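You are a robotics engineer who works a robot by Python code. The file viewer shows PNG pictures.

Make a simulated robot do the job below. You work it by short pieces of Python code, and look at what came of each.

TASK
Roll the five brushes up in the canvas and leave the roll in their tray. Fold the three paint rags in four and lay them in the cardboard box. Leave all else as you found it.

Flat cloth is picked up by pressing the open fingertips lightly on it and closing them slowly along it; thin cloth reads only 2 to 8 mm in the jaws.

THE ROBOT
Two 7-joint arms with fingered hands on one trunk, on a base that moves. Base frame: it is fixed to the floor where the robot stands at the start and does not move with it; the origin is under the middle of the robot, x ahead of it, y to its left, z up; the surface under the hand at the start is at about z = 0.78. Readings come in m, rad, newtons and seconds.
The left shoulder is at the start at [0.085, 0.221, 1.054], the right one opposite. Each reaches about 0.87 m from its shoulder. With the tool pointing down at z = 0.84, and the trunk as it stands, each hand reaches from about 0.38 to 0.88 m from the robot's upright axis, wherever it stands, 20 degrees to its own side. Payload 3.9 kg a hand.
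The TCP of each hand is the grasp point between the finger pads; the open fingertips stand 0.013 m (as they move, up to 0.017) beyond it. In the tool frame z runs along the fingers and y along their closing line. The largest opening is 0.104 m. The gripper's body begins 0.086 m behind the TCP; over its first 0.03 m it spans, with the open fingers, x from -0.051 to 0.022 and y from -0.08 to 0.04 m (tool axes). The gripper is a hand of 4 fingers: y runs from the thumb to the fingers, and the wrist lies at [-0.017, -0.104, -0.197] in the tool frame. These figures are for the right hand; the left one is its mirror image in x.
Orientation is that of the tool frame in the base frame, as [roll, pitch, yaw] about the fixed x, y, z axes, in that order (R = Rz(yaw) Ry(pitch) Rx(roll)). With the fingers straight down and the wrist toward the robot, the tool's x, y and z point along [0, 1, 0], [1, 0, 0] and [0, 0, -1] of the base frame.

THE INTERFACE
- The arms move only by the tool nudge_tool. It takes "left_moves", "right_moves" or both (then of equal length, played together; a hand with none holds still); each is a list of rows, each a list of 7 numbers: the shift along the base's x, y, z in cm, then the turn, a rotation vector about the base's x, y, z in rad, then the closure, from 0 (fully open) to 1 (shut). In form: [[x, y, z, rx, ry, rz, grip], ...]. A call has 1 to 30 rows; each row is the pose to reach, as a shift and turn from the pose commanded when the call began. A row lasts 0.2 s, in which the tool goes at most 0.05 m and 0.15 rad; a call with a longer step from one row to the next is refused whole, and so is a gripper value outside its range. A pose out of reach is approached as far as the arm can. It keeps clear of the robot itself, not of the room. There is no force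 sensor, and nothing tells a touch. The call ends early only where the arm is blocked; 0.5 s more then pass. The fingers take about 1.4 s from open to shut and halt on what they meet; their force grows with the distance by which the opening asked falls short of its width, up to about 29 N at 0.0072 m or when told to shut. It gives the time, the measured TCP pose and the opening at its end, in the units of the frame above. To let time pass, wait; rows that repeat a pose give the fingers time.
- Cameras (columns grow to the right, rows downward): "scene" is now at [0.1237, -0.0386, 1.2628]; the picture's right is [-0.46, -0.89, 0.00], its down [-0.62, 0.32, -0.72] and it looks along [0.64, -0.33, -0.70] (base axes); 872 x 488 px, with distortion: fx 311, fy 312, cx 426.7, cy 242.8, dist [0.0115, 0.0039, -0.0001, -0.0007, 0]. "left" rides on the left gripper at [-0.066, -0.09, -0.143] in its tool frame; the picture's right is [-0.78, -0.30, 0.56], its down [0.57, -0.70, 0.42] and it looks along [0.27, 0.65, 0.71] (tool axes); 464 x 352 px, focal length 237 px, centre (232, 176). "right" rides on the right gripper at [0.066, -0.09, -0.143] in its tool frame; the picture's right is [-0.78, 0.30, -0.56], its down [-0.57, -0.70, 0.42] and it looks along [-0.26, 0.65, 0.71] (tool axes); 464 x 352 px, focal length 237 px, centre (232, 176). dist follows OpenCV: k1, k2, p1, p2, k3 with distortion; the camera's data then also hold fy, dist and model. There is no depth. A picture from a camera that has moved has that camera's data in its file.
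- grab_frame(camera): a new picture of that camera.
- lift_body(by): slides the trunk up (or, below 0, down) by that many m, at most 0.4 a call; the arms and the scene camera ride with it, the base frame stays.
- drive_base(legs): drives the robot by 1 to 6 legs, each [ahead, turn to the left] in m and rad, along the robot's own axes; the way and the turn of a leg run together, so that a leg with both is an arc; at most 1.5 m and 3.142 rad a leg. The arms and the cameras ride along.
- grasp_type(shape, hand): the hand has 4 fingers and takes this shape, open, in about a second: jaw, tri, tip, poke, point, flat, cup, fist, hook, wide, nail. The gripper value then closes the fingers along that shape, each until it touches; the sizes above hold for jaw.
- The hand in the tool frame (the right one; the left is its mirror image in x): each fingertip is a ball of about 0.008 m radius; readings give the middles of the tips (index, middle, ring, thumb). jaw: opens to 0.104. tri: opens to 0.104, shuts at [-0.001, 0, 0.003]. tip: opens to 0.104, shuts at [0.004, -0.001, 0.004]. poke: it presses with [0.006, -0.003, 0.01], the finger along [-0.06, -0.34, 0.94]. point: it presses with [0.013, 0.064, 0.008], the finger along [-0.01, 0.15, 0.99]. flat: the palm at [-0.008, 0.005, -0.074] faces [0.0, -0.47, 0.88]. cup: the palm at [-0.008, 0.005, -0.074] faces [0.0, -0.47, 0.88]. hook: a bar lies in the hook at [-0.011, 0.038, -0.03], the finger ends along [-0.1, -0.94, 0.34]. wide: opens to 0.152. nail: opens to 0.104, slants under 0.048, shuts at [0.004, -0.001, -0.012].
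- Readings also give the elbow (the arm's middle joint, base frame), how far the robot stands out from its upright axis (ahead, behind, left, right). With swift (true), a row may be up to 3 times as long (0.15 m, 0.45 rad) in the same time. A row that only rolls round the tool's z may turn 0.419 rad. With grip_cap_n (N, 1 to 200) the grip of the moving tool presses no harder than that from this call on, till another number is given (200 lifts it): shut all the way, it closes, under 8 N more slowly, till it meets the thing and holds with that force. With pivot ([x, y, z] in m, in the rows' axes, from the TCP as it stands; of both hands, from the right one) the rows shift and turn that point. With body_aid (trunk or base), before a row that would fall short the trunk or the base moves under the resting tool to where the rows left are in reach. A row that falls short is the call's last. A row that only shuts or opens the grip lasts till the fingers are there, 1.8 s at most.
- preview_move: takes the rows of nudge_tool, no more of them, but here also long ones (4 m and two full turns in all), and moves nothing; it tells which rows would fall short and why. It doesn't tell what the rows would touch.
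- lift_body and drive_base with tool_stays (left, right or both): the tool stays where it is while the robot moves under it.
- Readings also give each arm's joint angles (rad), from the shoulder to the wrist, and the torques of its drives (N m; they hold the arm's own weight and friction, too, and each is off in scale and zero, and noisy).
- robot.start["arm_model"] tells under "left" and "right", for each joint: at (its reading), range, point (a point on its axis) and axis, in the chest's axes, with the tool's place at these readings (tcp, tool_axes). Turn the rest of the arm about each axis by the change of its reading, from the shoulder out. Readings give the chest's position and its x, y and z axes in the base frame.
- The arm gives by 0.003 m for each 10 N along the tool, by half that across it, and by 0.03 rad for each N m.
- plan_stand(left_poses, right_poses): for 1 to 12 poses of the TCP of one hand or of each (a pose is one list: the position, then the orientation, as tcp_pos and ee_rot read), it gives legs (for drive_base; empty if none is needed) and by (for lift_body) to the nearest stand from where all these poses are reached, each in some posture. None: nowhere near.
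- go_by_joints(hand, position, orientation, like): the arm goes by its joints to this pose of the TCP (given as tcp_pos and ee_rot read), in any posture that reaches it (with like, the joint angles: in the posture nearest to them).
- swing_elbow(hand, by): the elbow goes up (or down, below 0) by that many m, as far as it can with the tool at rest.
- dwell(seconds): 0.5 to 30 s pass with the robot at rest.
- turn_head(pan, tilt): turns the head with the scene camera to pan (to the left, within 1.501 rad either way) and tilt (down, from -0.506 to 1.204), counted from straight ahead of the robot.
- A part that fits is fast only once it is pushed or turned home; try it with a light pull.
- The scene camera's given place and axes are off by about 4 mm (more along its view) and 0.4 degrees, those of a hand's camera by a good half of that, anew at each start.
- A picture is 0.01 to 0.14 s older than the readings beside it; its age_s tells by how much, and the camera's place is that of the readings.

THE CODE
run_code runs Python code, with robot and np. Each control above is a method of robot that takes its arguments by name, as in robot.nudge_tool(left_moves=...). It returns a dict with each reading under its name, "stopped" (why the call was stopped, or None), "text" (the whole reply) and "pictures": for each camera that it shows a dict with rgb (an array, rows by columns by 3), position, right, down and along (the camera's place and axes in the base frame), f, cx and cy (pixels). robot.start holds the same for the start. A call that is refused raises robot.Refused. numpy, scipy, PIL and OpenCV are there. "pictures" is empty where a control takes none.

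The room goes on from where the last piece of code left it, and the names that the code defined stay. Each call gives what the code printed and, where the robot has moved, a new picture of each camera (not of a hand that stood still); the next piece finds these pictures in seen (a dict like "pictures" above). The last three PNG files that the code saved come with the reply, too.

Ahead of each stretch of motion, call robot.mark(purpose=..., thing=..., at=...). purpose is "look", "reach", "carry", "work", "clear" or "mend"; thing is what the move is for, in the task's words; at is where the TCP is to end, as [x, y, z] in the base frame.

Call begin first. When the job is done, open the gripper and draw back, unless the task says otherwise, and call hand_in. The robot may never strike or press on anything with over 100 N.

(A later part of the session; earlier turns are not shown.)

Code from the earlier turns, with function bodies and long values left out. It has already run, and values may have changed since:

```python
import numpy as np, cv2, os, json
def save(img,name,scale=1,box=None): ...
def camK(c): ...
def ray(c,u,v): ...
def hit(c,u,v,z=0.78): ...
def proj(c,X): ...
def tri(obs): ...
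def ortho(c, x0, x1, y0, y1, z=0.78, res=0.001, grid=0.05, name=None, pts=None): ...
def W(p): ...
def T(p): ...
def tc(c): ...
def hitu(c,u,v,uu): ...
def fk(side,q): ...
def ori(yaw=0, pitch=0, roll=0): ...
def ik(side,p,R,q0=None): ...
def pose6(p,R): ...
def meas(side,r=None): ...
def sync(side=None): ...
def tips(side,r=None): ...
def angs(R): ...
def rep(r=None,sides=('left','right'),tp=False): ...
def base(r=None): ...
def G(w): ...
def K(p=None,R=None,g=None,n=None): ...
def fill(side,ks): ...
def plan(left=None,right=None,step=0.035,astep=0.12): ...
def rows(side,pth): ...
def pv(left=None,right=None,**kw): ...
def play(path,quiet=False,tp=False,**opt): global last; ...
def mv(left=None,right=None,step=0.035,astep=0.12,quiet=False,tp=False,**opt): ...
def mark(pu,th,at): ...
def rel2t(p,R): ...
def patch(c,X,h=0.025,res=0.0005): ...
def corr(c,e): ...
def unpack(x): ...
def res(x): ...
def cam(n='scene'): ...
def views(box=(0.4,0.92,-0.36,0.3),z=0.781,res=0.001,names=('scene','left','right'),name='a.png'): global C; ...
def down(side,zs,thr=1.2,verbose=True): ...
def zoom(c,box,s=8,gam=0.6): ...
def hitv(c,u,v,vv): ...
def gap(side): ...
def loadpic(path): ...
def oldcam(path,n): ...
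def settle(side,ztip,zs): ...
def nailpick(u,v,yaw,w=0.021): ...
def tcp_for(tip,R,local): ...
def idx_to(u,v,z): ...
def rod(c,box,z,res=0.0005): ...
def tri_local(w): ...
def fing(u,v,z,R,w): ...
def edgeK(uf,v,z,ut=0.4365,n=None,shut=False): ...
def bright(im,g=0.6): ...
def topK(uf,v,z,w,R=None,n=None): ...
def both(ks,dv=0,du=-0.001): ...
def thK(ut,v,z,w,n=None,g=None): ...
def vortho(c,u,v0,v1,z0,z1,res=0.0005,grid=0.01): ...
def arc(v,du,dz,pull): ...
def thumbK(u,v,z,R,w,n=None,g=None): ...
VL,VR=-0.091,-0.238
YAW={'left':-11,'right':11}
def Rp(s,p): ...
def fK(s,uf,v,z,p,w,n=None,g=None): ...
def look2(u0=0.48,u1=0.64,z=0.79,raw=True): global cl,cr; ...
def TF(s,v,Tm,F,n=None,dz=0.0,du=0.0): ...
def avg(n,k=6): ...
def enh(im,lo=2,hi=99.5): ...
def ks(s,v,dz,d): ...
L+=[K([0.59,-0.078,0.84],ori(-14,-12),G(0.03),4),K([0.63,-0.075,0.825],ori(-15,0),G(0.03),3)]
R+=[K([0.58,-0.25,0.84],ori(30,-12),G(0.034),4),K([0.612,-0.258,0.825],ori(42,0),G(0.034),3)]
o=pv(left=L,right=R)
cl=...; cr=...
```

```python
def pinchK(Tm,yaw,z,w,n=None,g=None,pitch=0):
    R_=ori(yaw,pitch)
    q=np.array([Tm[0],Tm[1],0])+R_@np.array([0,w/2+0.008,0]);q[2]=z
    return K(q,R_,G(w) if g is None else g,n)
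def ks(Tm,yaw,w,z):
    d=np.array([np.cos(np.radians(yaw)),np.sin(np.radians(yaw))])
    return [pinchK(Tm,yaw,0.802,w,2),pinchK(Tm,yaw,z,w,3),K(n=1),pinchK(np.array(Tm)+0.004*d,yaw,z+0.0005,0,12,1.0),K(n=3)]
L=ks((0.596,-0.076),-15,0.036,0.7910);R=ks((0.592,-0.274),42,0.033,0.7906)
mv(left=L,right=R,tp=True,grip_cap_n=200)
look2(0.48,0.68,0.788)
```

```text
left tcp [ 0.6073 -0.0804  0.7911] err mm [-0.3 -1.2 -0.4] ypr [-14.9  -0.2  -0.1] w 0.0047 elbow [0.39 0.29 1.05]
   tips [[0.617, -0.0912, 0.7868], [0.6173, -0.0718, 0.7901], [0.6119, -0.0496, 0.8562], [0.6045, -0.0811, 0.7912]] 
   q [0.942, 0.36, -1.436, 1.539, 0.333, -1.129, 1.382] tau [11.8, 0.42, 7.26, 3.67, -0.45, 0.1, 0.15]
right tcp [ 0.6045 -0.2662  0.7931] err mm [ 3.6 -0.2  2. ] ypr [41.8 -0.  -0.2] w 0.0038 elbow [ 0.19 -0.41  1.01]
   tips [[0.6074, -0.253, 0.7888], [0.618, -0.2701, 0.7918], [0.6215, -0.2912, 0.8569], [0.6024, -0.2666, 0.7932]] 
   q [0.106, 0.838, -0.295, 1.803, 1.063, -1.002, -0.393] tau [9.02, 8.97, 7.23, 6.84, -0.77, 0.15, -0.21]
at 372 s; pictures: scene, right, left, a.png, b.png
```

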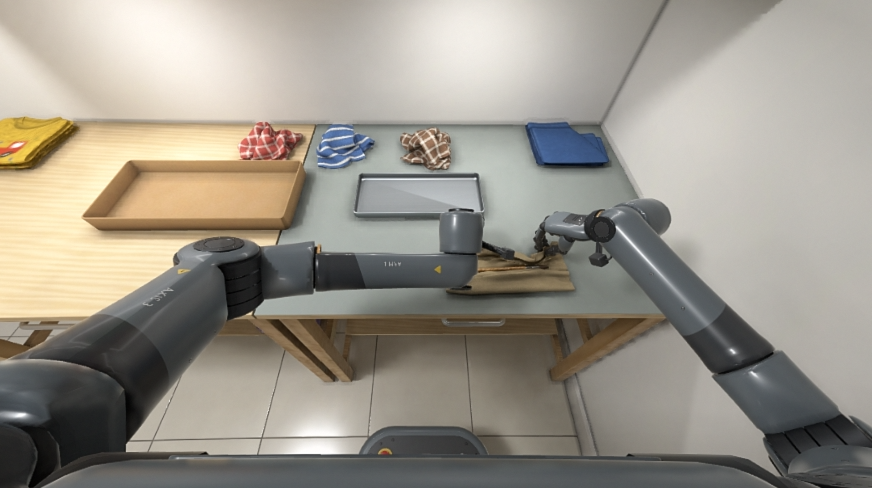

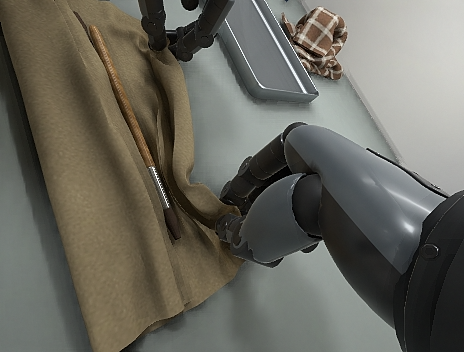

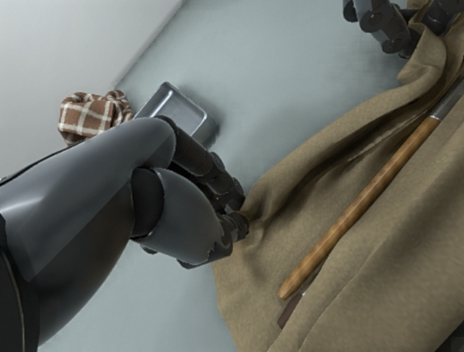

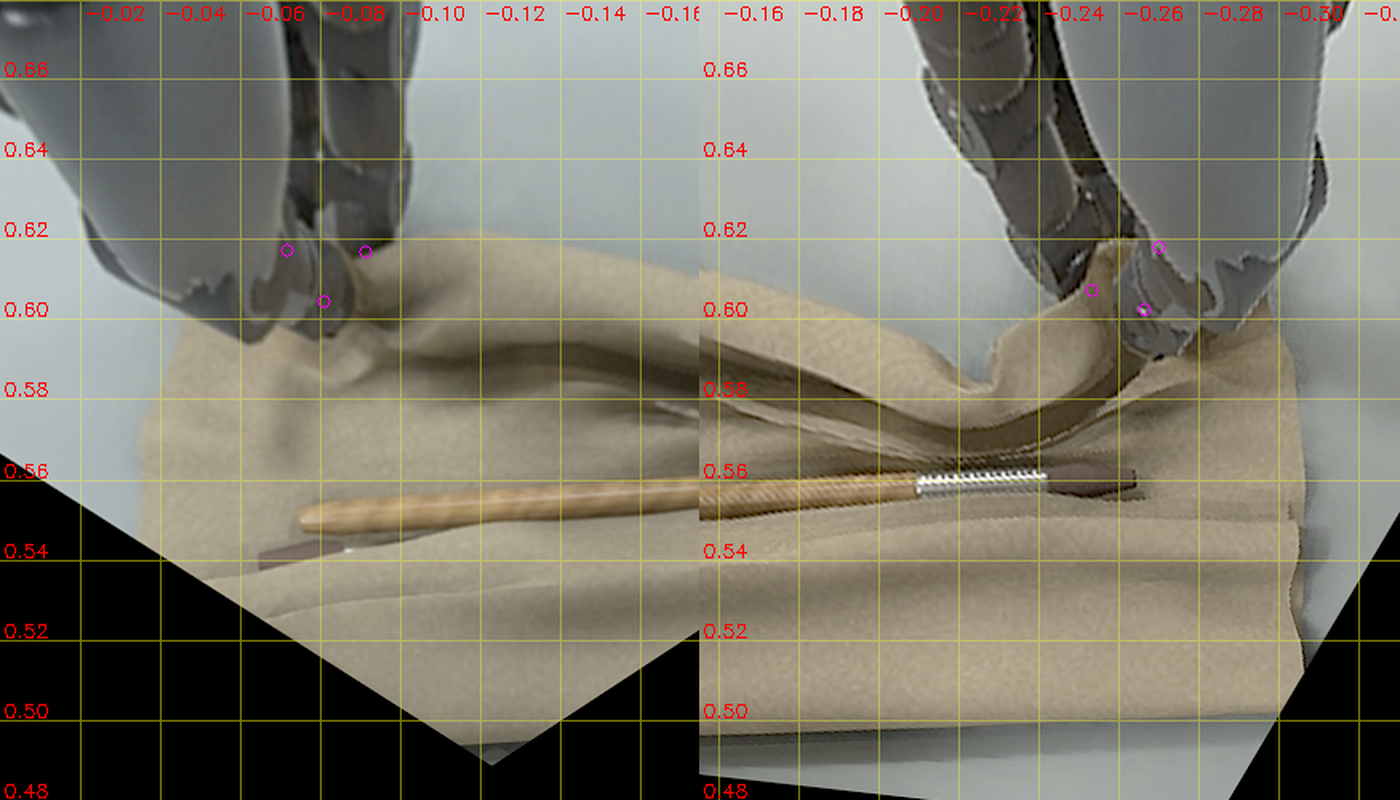

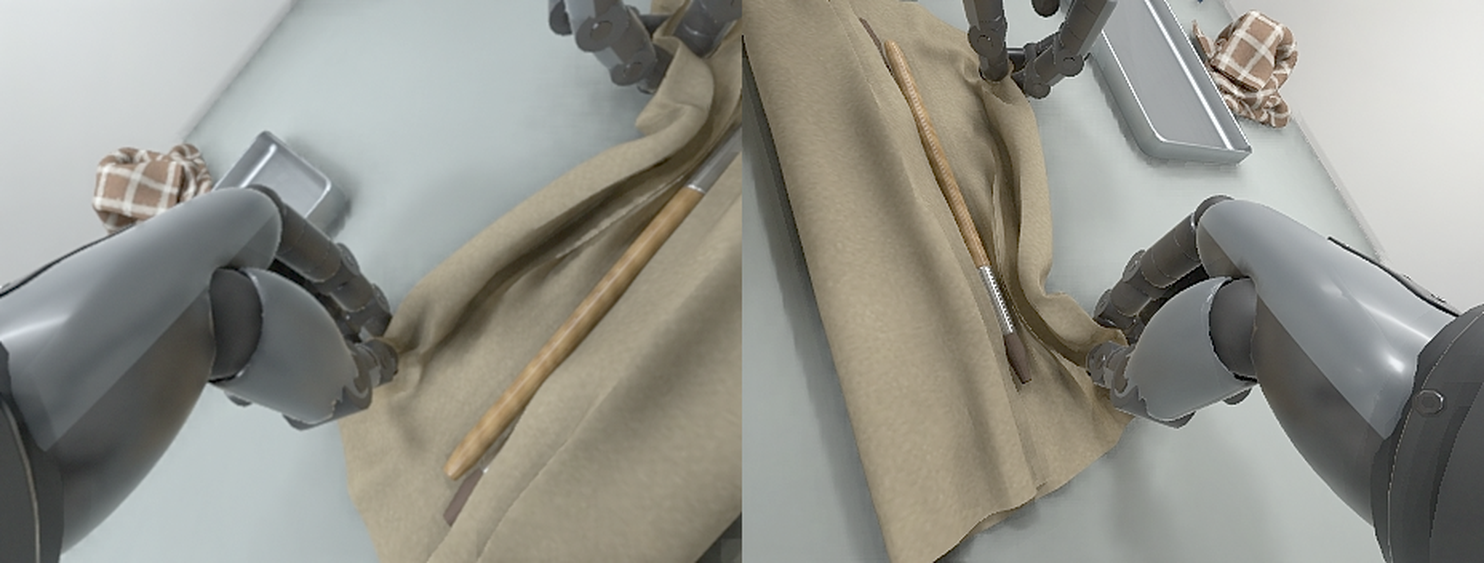

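```python
mark('work','canvas',[0.64,-0.282,0.806])
L=[K([0.612,-0.077,0.798],ori(-13,0),1.0,3),K([0.628,-0.064,0.806],ori(-5,0),1.0,7)]
R=[K([0.611,-0.269,0.798],ori(36,0),1.0,3),K([0.643,-0.282,0.806],ori(8,0),1.0,7)]
mv(left=L,right=R,tp=True)
look2(0.48,0.68,0.788)
c=cam('scene'); ortho(c,0.43,0.70,-0.36,0.02,0.786,0.0004,0.02,'c.png')
```

```text
left tcp [ 0.6273 -0.0681  0.8067] err mm [-0.7 -4.1  0.7] ypr [-5.1 -0.3  0.1] w 0.0048 elbow [0.39 0.28 1.05]
   tips [[0.6387, -0.0772, 0.8023], [0.6357, -0.0579, 0.8057], [0.6267, -0.0372, 0.8719], [0.6247, -0.0693, 0.8068]] 
   q [0.946, 0.337, -1.382, 1.51, 0.34, -1.243, 1.463] tau [13.43, 2.74, 8.47, 2.1, -1.14, -0.58, 0.05]
right tcp [ 0.6449 -0.2817  0.8066] err mm [1.9 0.3 0.6] ypr [ 8.2  0.1 -0.1] w 0.0034 elbow [ 0.2  -0.37  0.98]
   tips [[0.6536, -0.2716, 0.8026], [0.6529, -0.2918, 0.8046], [0.6451, -0.3121, 0.8703], [0.6424, -0.2811, 0.807]] 
   q [0.129, 0.665, -0.283, 1.78, 0.506, -1.052, 0.284] tau [11.18, 7.88, 8.37, 8.68, -2.06, 0.56, -0.23]
at 376 s; pictures: scene, right, left, a.png, b.png, c.png
```

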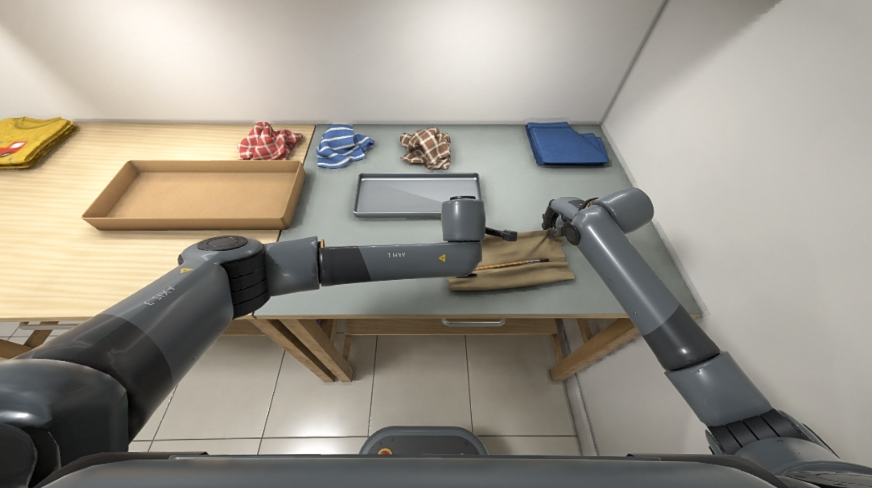

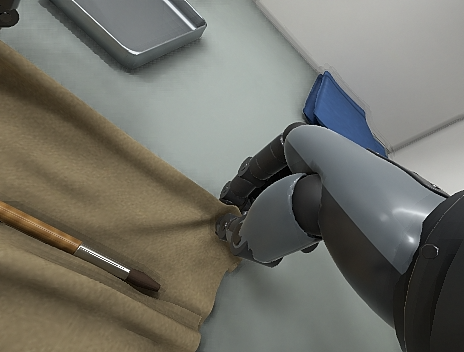

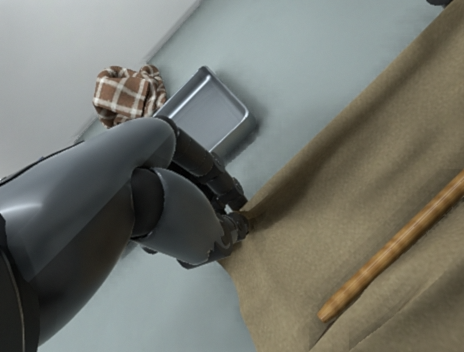

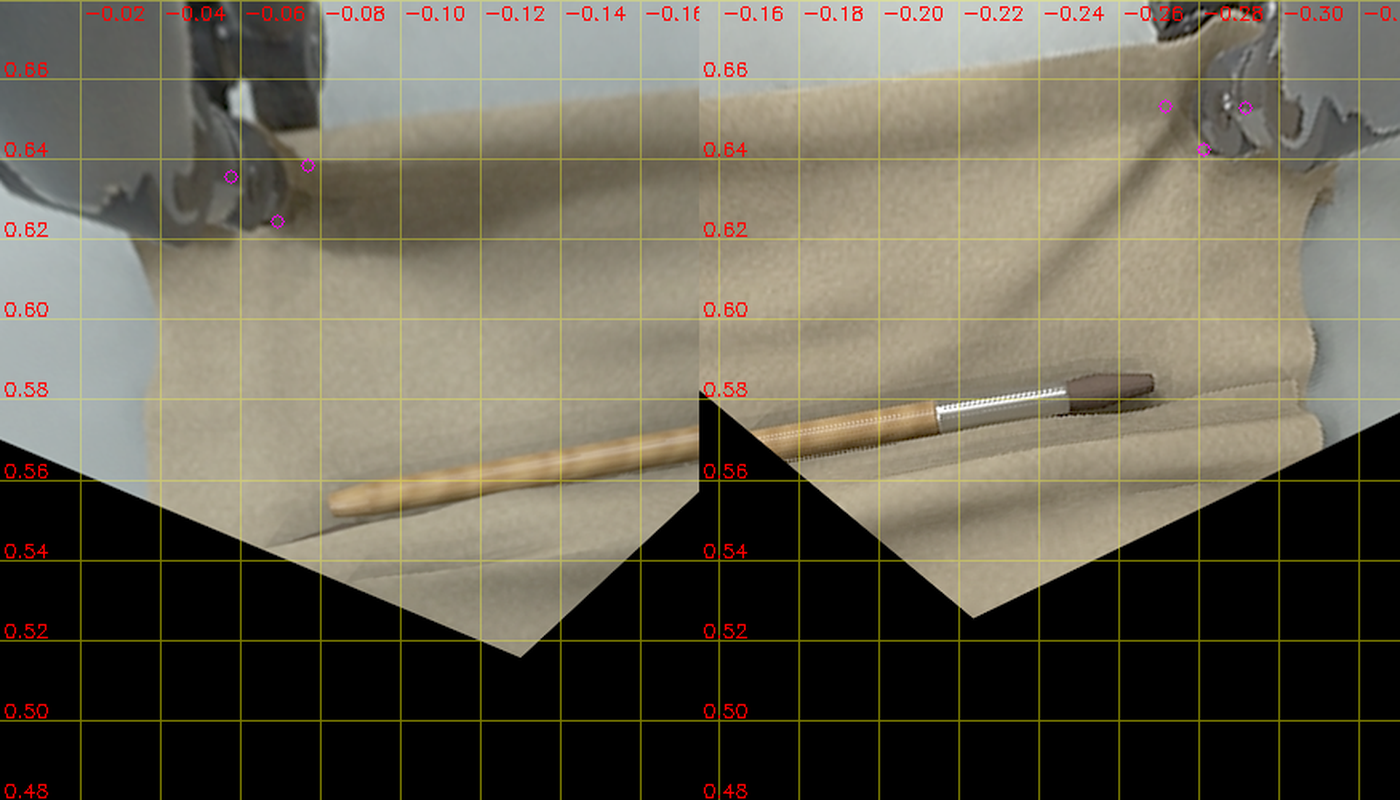

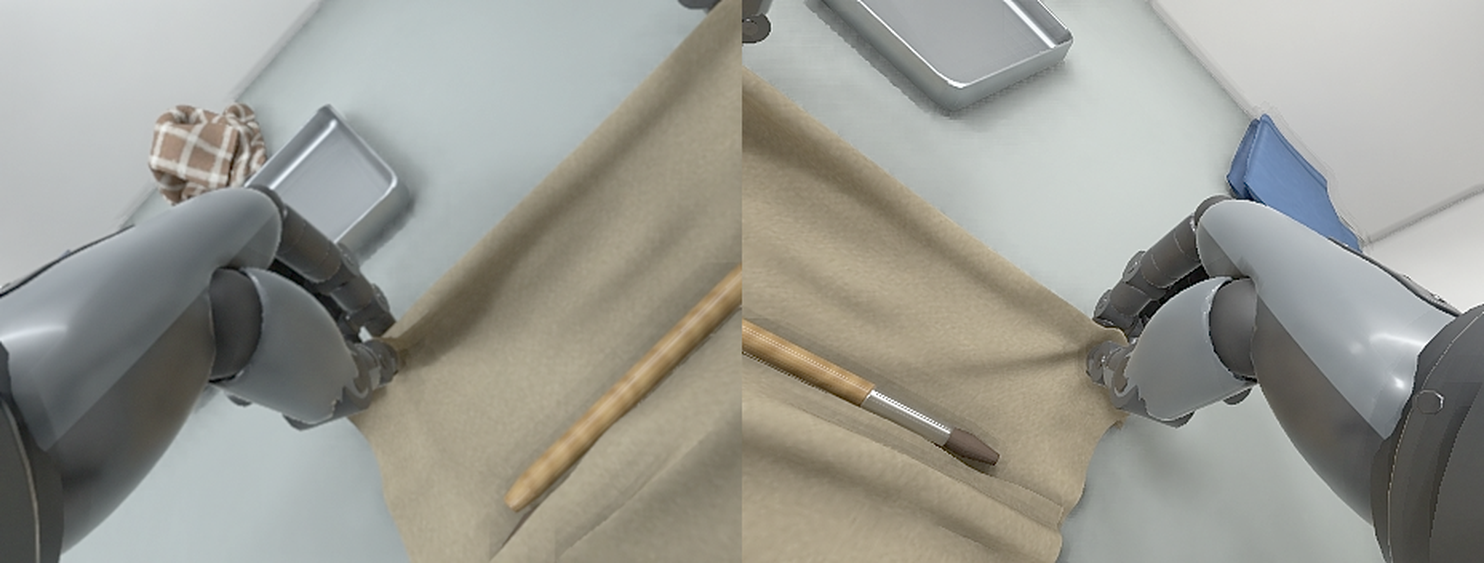

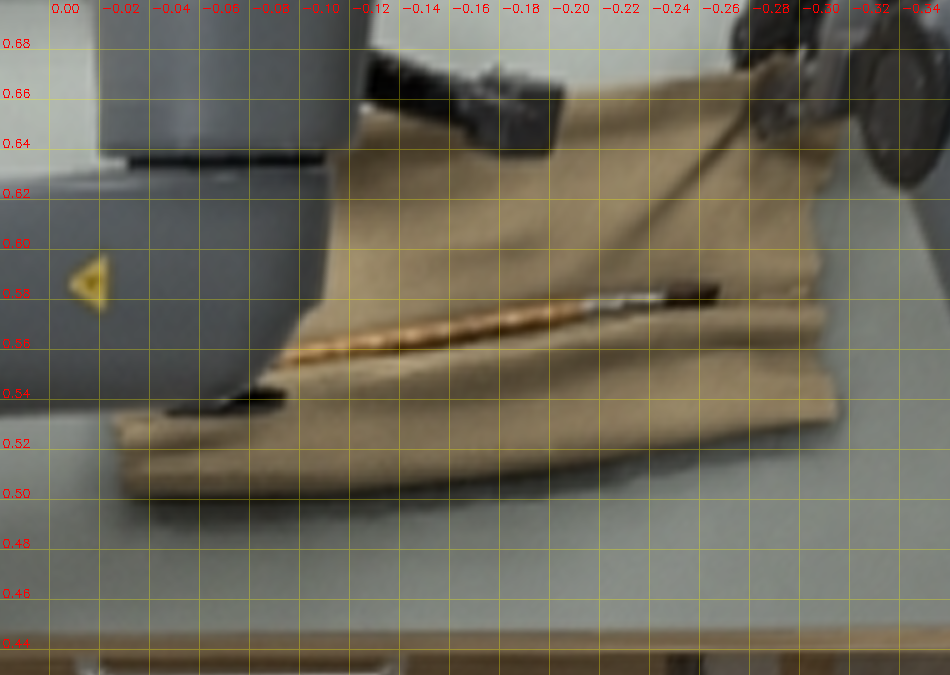

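```python
VL,VR=-0.071,-0.281
mark('work','canvas',[0.512,VR,0.812])
L=[K([0.656,VL,0.807],ori(0,0),1.0,5)];R=[K([0.644,VR,0.807],ori(0,0),1.0,5)]
L2,R2=both([(0.636,0.832,4,1.0,4),(0.612,0.847,8,1.0,3),(0.584,0.851,12,1.0,3),(0.555,0.844,18,1.0,4)],du=-0.006)
for k in L2: k['p'][0]+=0.003
mv(left=L+L2,right=R+R2,tp=True)
cl,cr=cam('left'),cam('right')
save(np.hstack([bright(cl['rgb']),bright(cr['rgb'])]),'b.png',1.6)
look2(0.48,0.68,0.79)
```

```text
left tcp [ 0.5569 -0.0714  0.8451] err mm [-1.1 -0.4  1.1] ypr [-0.1 17.8 -0.1] w 0.0047 elbow [0.37 0.29 1.03]
   tips [[0.5698, -0.0794, 0.8447], [0.5643, -0.0605, 0.8464], [0.5335, -0.0405, 0.9059], [0.5544, -0.0728, 0.8444]] 
   q [0.867, 0.365, -1.541, 1.778, -0.101, -1.536, 1.773] tau [10.92, -0.32, 8.57, 4.57, -1.27, -0.3, 0.15]
right tcp [ 0.552  -0.2804  0.8457] err mm [3.  0.6 1.7] ypr [-0.3 18.2 -0.2] w 0.0002 elbow [ 0.05 -0.34  0.97]
   tips [[0.5628, -0.2716, 0.845], [0.5587, -0.2913, 0.8439], [0.5282, -0.3103, 0.9051], [0.5494, -0.2806, 0.8434]] 
   q [-0.386, 0.546, -0.171, 2.197, 0.059, -0.778, 0.478] tau [4.91, 3.78, 5.4, 11.46, -1.28, 0.77, -0.16]
at 381 s; pictures: scene, right, left, a.png, b.png
```

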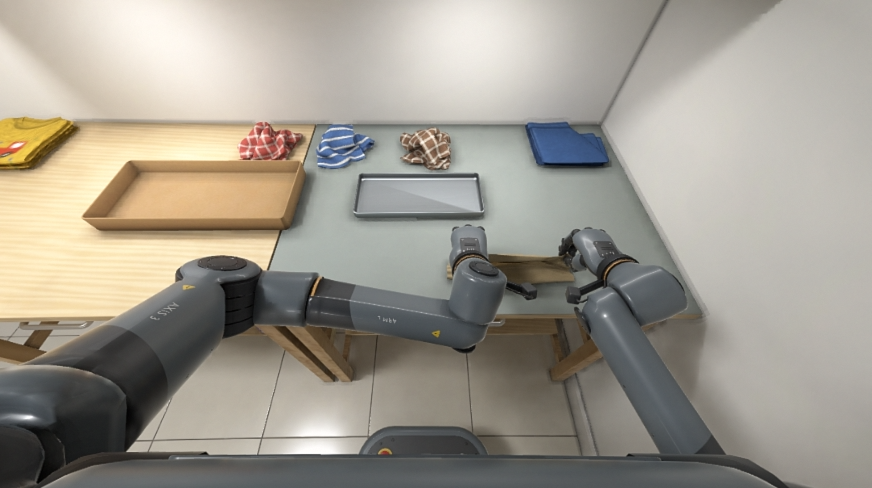

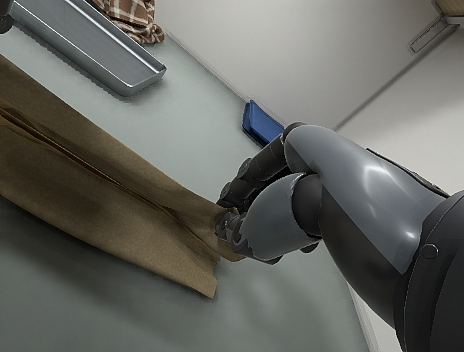

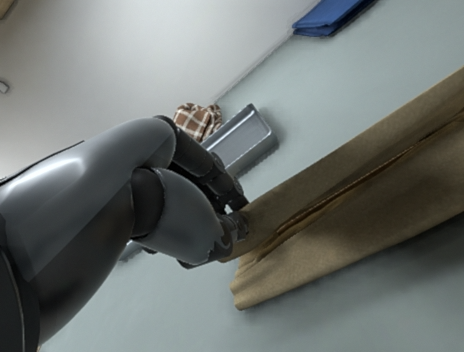

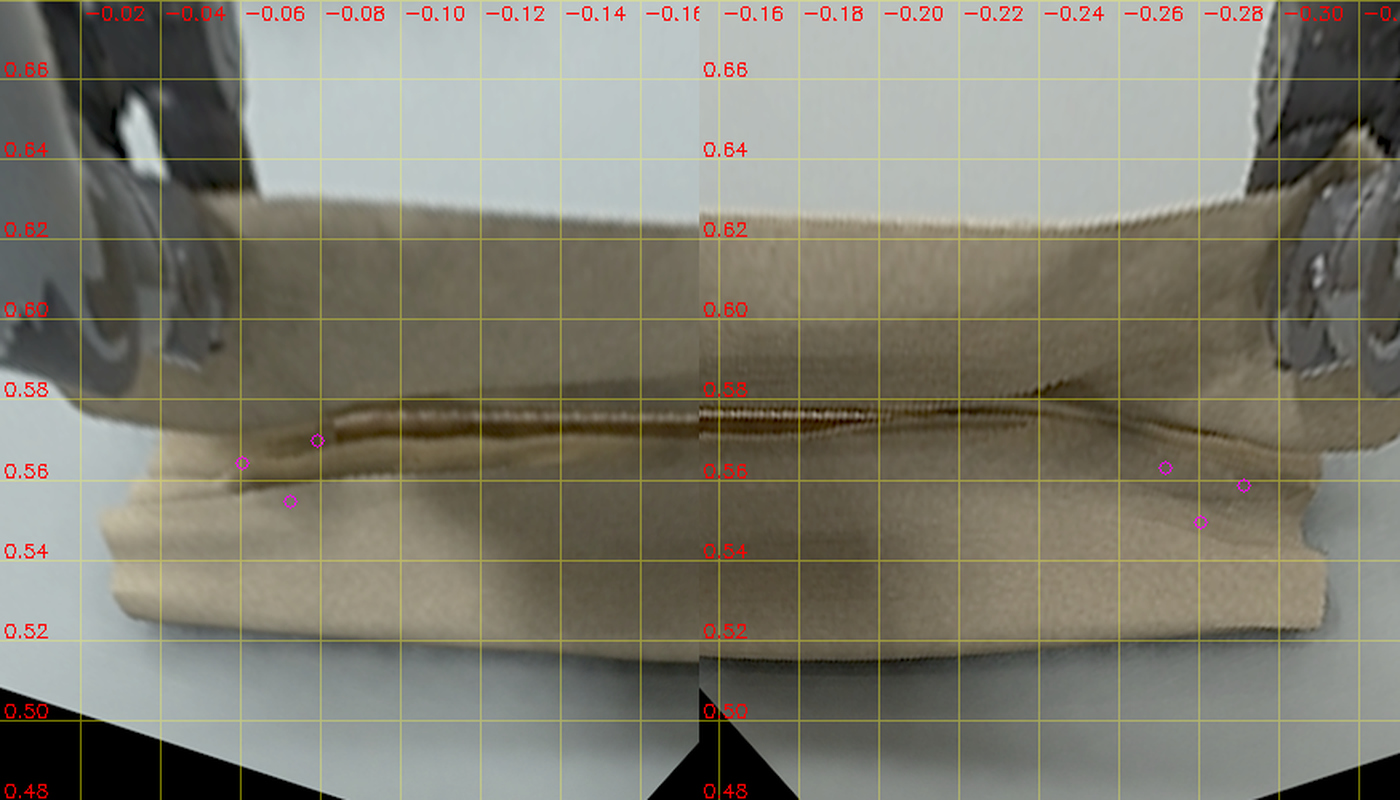

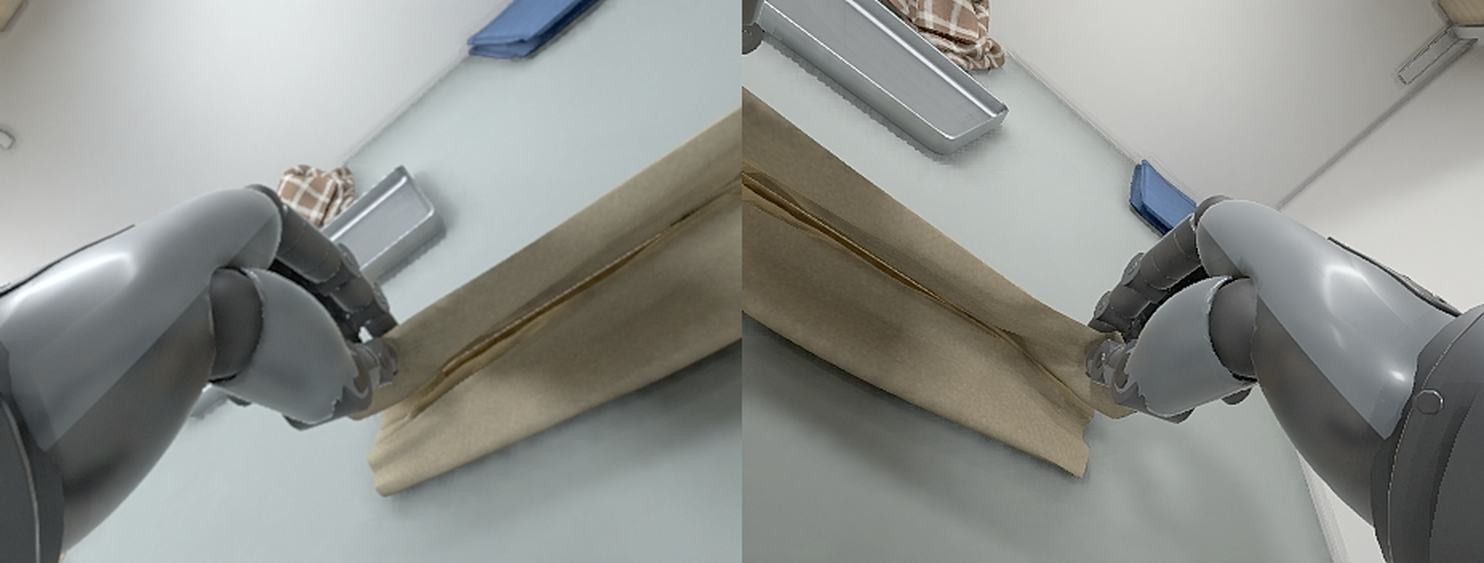

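```python
L2,R2=both([(0.530,0.831,24,1.0,4),(0.508,0.813,28,1.0,5)],du=-0.006)
for k in L2: k['p'][0]+=0.003
mv(left=L2,right=R2,tp=True)
look2(0.46,0.64,0.795)
c=cam('scene'); ortho(c,0.43,0.70,-0.36,0.02,0.795,0.0004,0.02,'c.png')
```

```text
left tcp [ 0.5119 -0.0738  0.8136] err mm [ 0.9 -2.8  0.6] ypr [-0.2 28.1 -0.1] w 0.0043 elbow [0.35 0.28 1.01]
   tips [[0.5246, -0.0819, 0.8156], [0.519, -0.0629, 0.8162], [0.478, -0.0428, 0.8692], [0.5096, -0.0752, 0.8125]] 
   q [0.798, 0.312, -1.723, 1.723, -0.372, -1.627, 1.936] tau [8.8, -0.86, 7.76, 5.1, -1.17, -0.35, 0.19]
right tcp [ 0.5043 -0.282   0.8138] err mm [ 2.3 -1.   0.8] ypr [-0.2 28.1  0.2] w 0.0002 elbow [-0.03 -0.28  0.97]
   tips [[0.515, -0.2732, 0.815], [0.5112, -0.2929, 0.8131], [0.4707, -0.3123, 0.868], [0.5021, -0.2822, 0.8111]] 
   q [-0.63, 0.368, -0.161, 2.155, -0.133, -0.368, 0.433] tau [2.23, 2.03, 3.45, 12.17, -0.96, 0.85, -0.08]
at 387 s; pictures: scene, right, left, a.png, b.png, c.png
```

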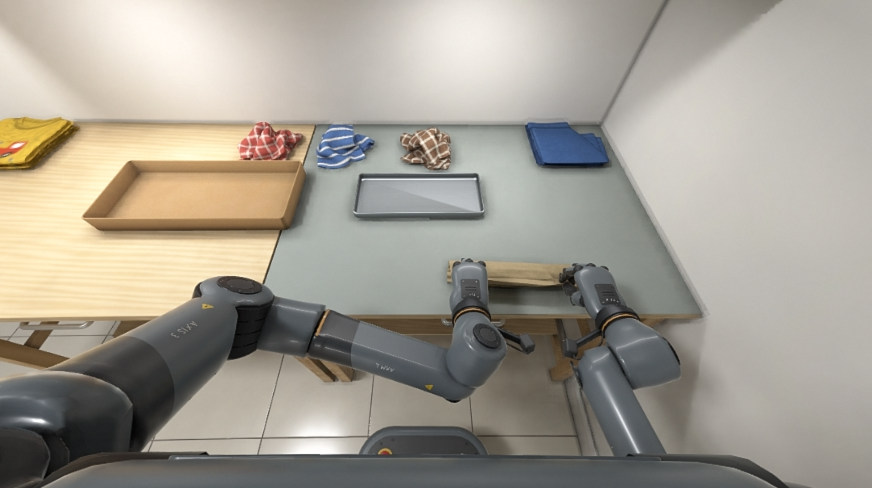

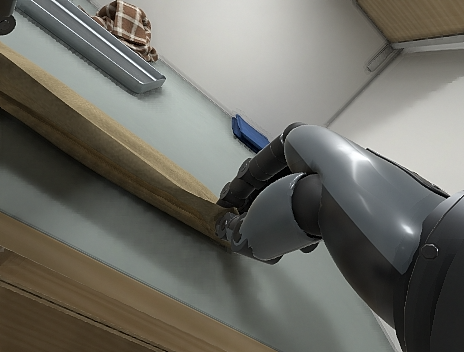

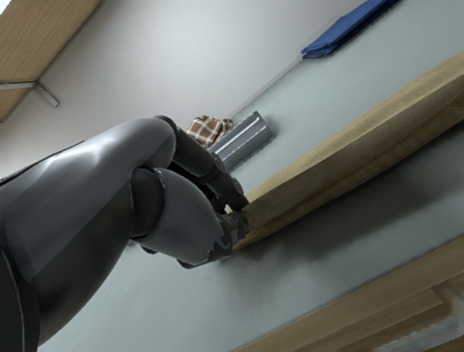

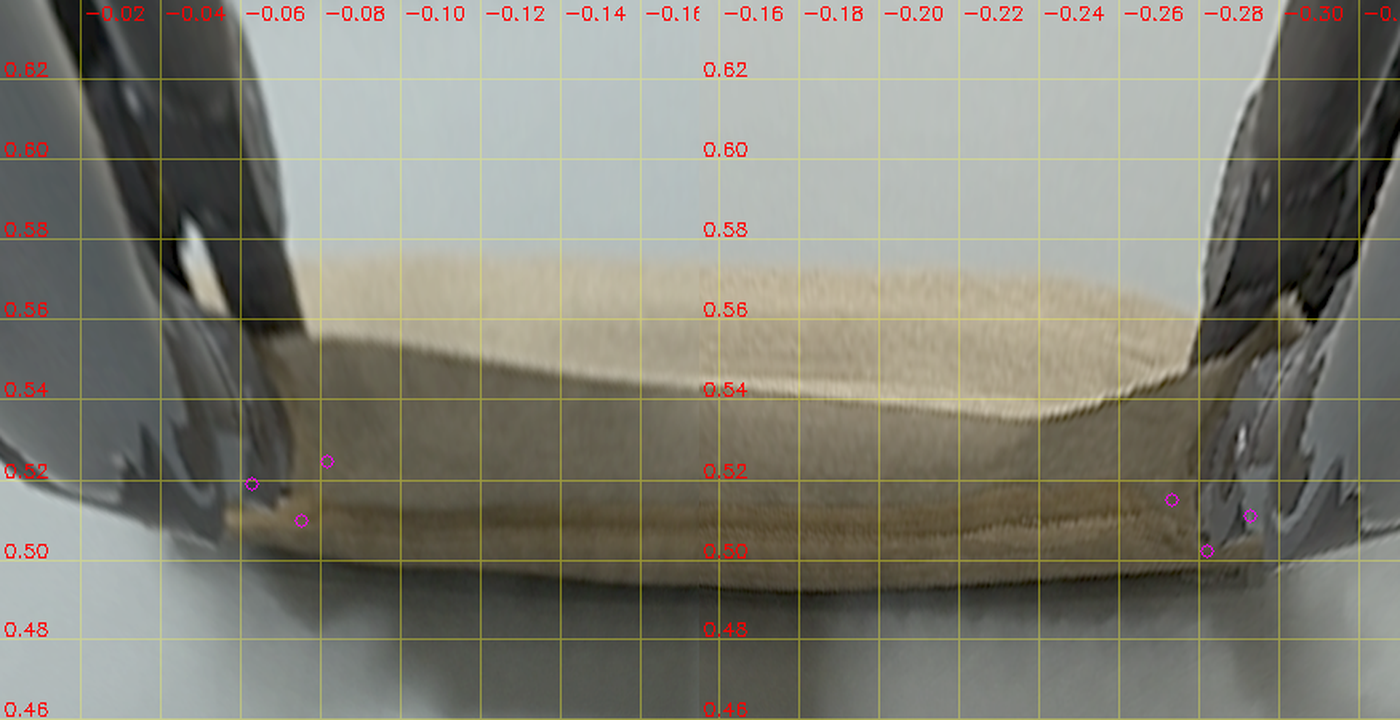

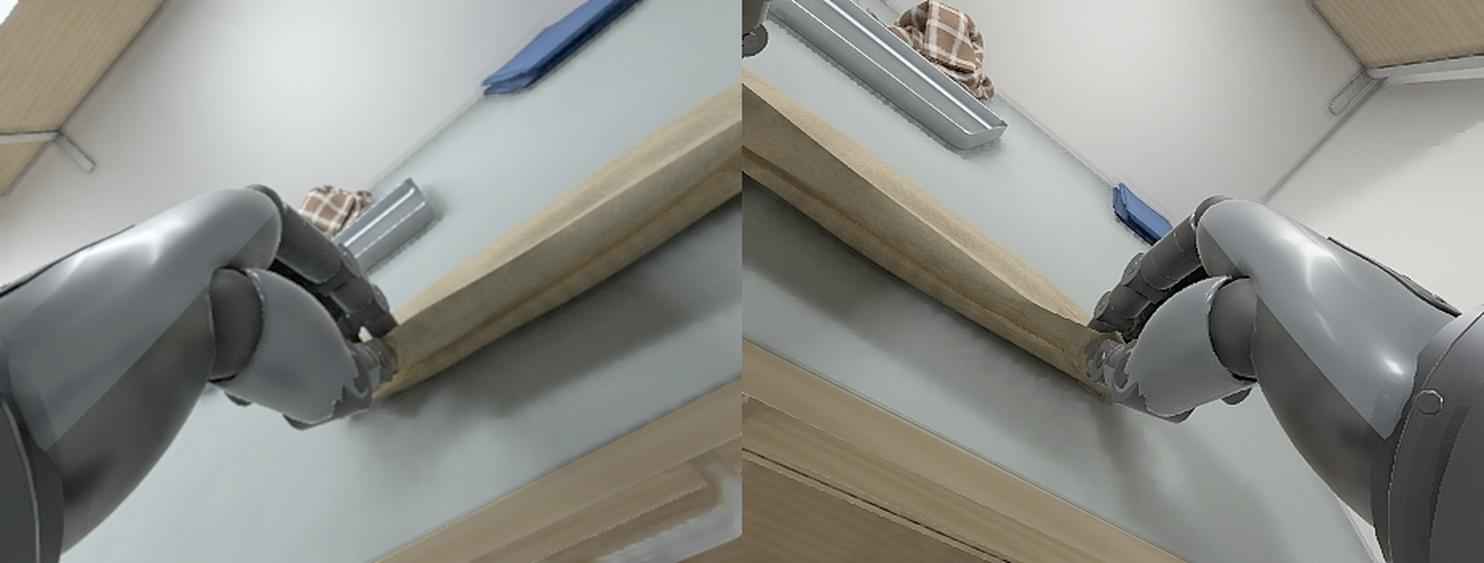

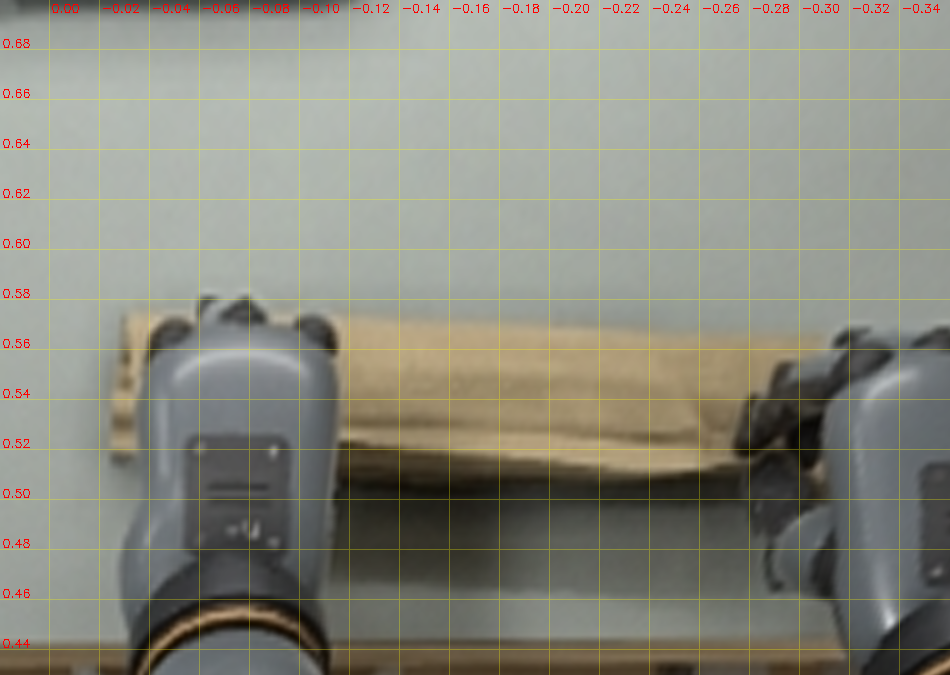

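```python
R28=ori(0,28)
def ks(s,v0,u0,v):
    p=np.array([u0,v0,0.813]);w=0.018
    q=p-R28@np.array([0,w/2,0])
    return [K(q,R28,G(w),3),K(q+[-0.018,0,0.003],R28,G(0.022),3),K([u0-0.025,(2*v0+v)/3,0.838],ori(YAW[s]*0.3,15),G(0.03),2),fK(s,0.512,v,0.835,-20,0.03,5),fK(s,0.510,v,0.822,-45,0.03,4)]
L,R=ks('left',-0.073,0.511,-0.095),ks('right',-0.281,0.502,-0.243)
VL,VR=-0.095,-0.243
mark('work','canvas',R[-1]['p'])
mv(left=L,right=R,tp=True)
look2(0.46,0.64,0.795)
c=avg('scene'); save(zoom(c,(420,220,610,330),6),'c.png')
```

```text
left tcp [ 0.4969 -0.0963  0.8404] err mm [ 0.  -1.3 -0.4] ypr [ -8.  -44.4  -7.6] w 0.0277 elbow [0.38 0.24 1.04]
   tips [[0.5086, -0.1094, 0.8241], [0.5119, -0.09, 0.8201], [0.5339, -0.0661, 0.8796], [0.4776, -0.0924, 0.854]] 
   q [0.913, 0.199, -1.061, 1.482, 1.066, -1.614, 1.133] tau [13.65, 0.09, 7.77, 5.26, -0.65, 0.35, 0.19]
right tcp [ 0.4966 -0.2436  0.8413] err mm [-0.2 -0.6  0.5] ypr [  8.1 -44.2   7.8] w 0.03 elbow [ 0.24 -0.4   1.02]
   tips [[0.5086, -0.2304, 0.8238], [0.5115, -0.25, 0.8214], [0.5337, -0.2744, 0.8803], [0.4779, -0.2485, 0.8563]] 
   q [0.291, 0.855, -0.408, 1.89, 1.096, -1.778, 0.483] tau [11.89, 7.51, 8.3, 7.68, -0.83, 0.22, -0.12]
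at 391 s; pictures: scene, right, left, a.png, b.png, c.png
```

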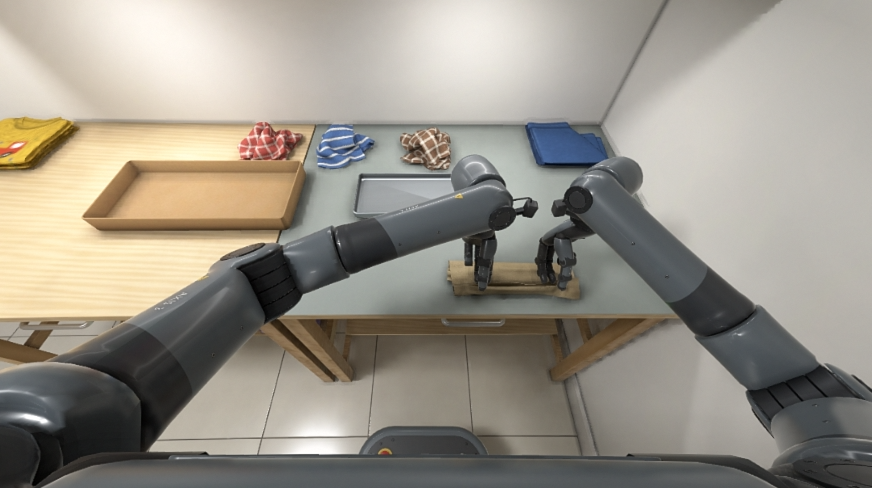

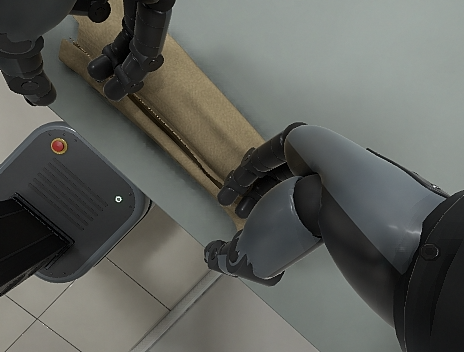

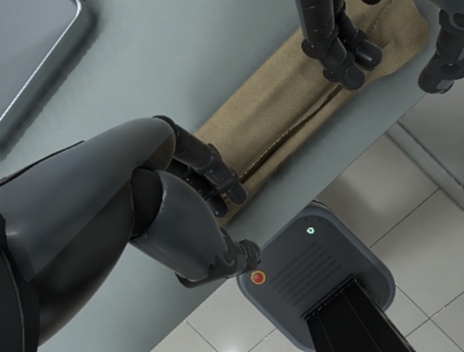

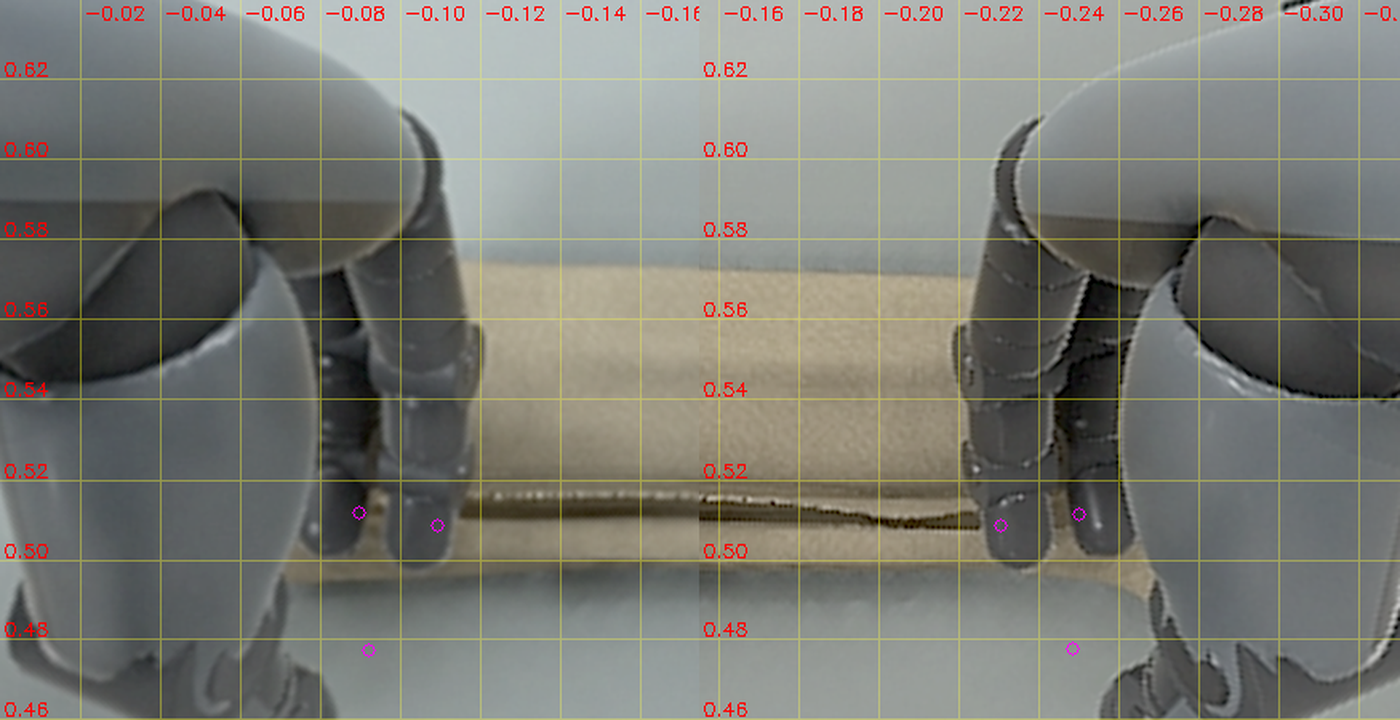

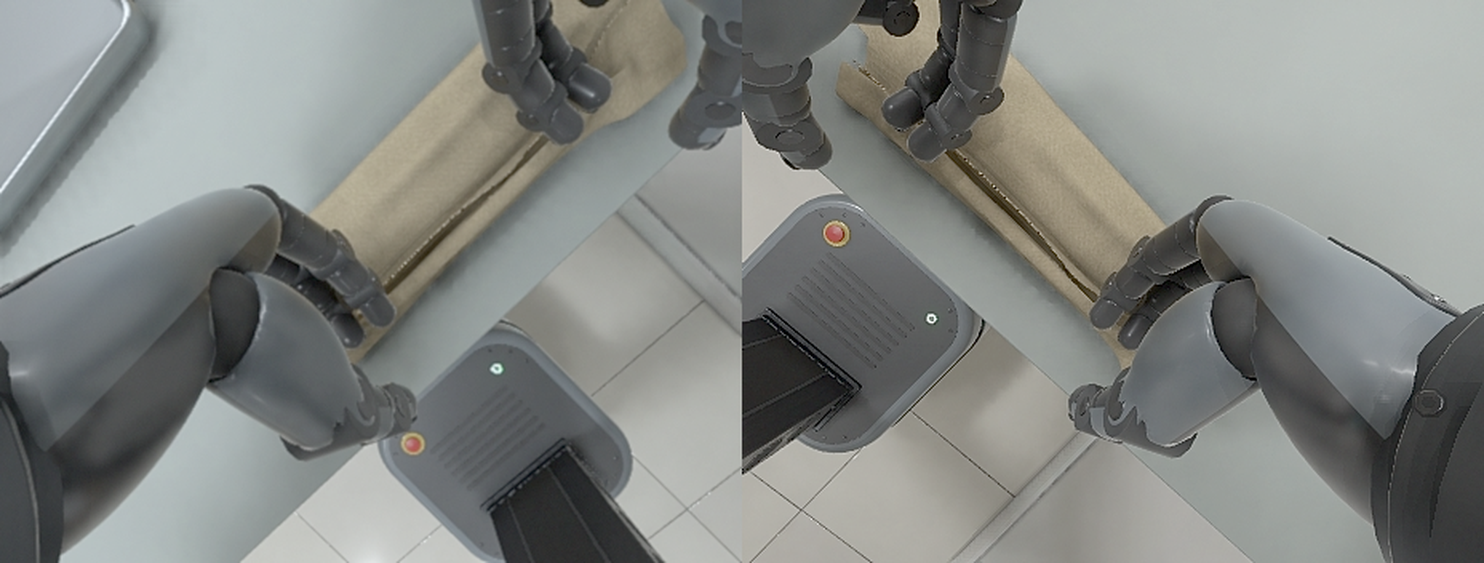

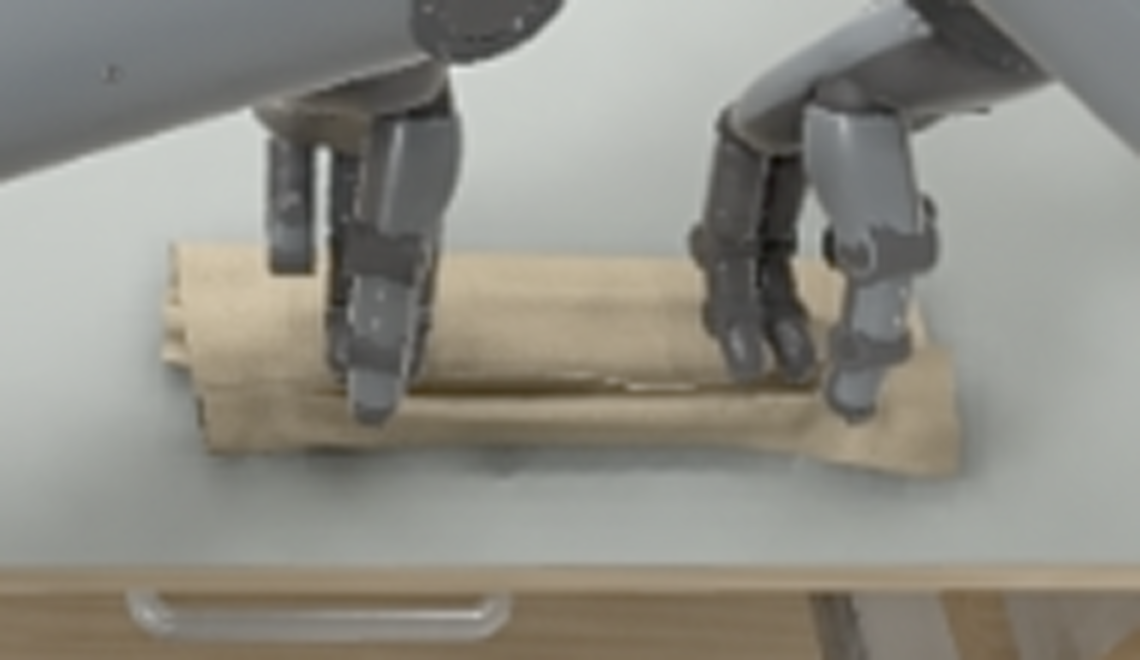

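```python
c=avg('scene');cl,cr=avg('left'),avg('right')
def prof(c,v,z,u0=0.47,u1=0.60,dv=0.012):
    us=np.arange(u0,u1,0.0005);P=[]
    for vv in np.linspace(v-dv,v+dv,9):
        uv=proj(c,np.stack([us,np.full_like(us,vv),np.full_like(us,z)],1)).astype(np.float32)
        P.append(cv2.remap(c['rgb'].astype(np.float32),uv[:,0][None],uv[:,1][None],cv2.INTER_CUBIC)[0])
    return us,np.mean(P,0)
import matplotlib
matplotlib.use('Agg')
import matplotlib.pyplot as plt
fig,ax=plt.subplots(2,1,figsize=(12,8))
for a,v in zip(ax,(-0.145,-0.19)):
    for n,cc in(('scene',c),('left',cl),('right',cr)):
        us,p=prof(cc,v,0.795);a.plot(us,p[:,0],label=n+' R');a.plot(us,p[:,0]-p[:,2],':',label=n+' R-B')
    a.grid();a.legend();a.set_xticks(np.arange(0.47,0.6,0.01))
plt.savefig('a.png')
print(c['position'],cl['position'],cr['position'])
```

```text
Traceback (most recent call last):
  File "code128", line 9, in <module>
    import matplotlib
ModuleNotFoundError: No module named 'matplotlib'
at 391 s; pictures: none, as the robot has not moved
```

```python
ims=[ortho(cc,0.47,0.60,-0.21,-0.13,0.795,0.0002,0.01) for cc in (c,cl,cr)]
save(np.hstack([enh(i) for i in ims]),'a.png',1.2)
print(c['position'],cl['position'],cr['position'])
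```

```text
[0.1867 0.0222 1.4067] [ 0.526  -0.1439  1.0103] [ 0.5278 -0.1947  1.0189]
at 391 s; pictures: a.png
```

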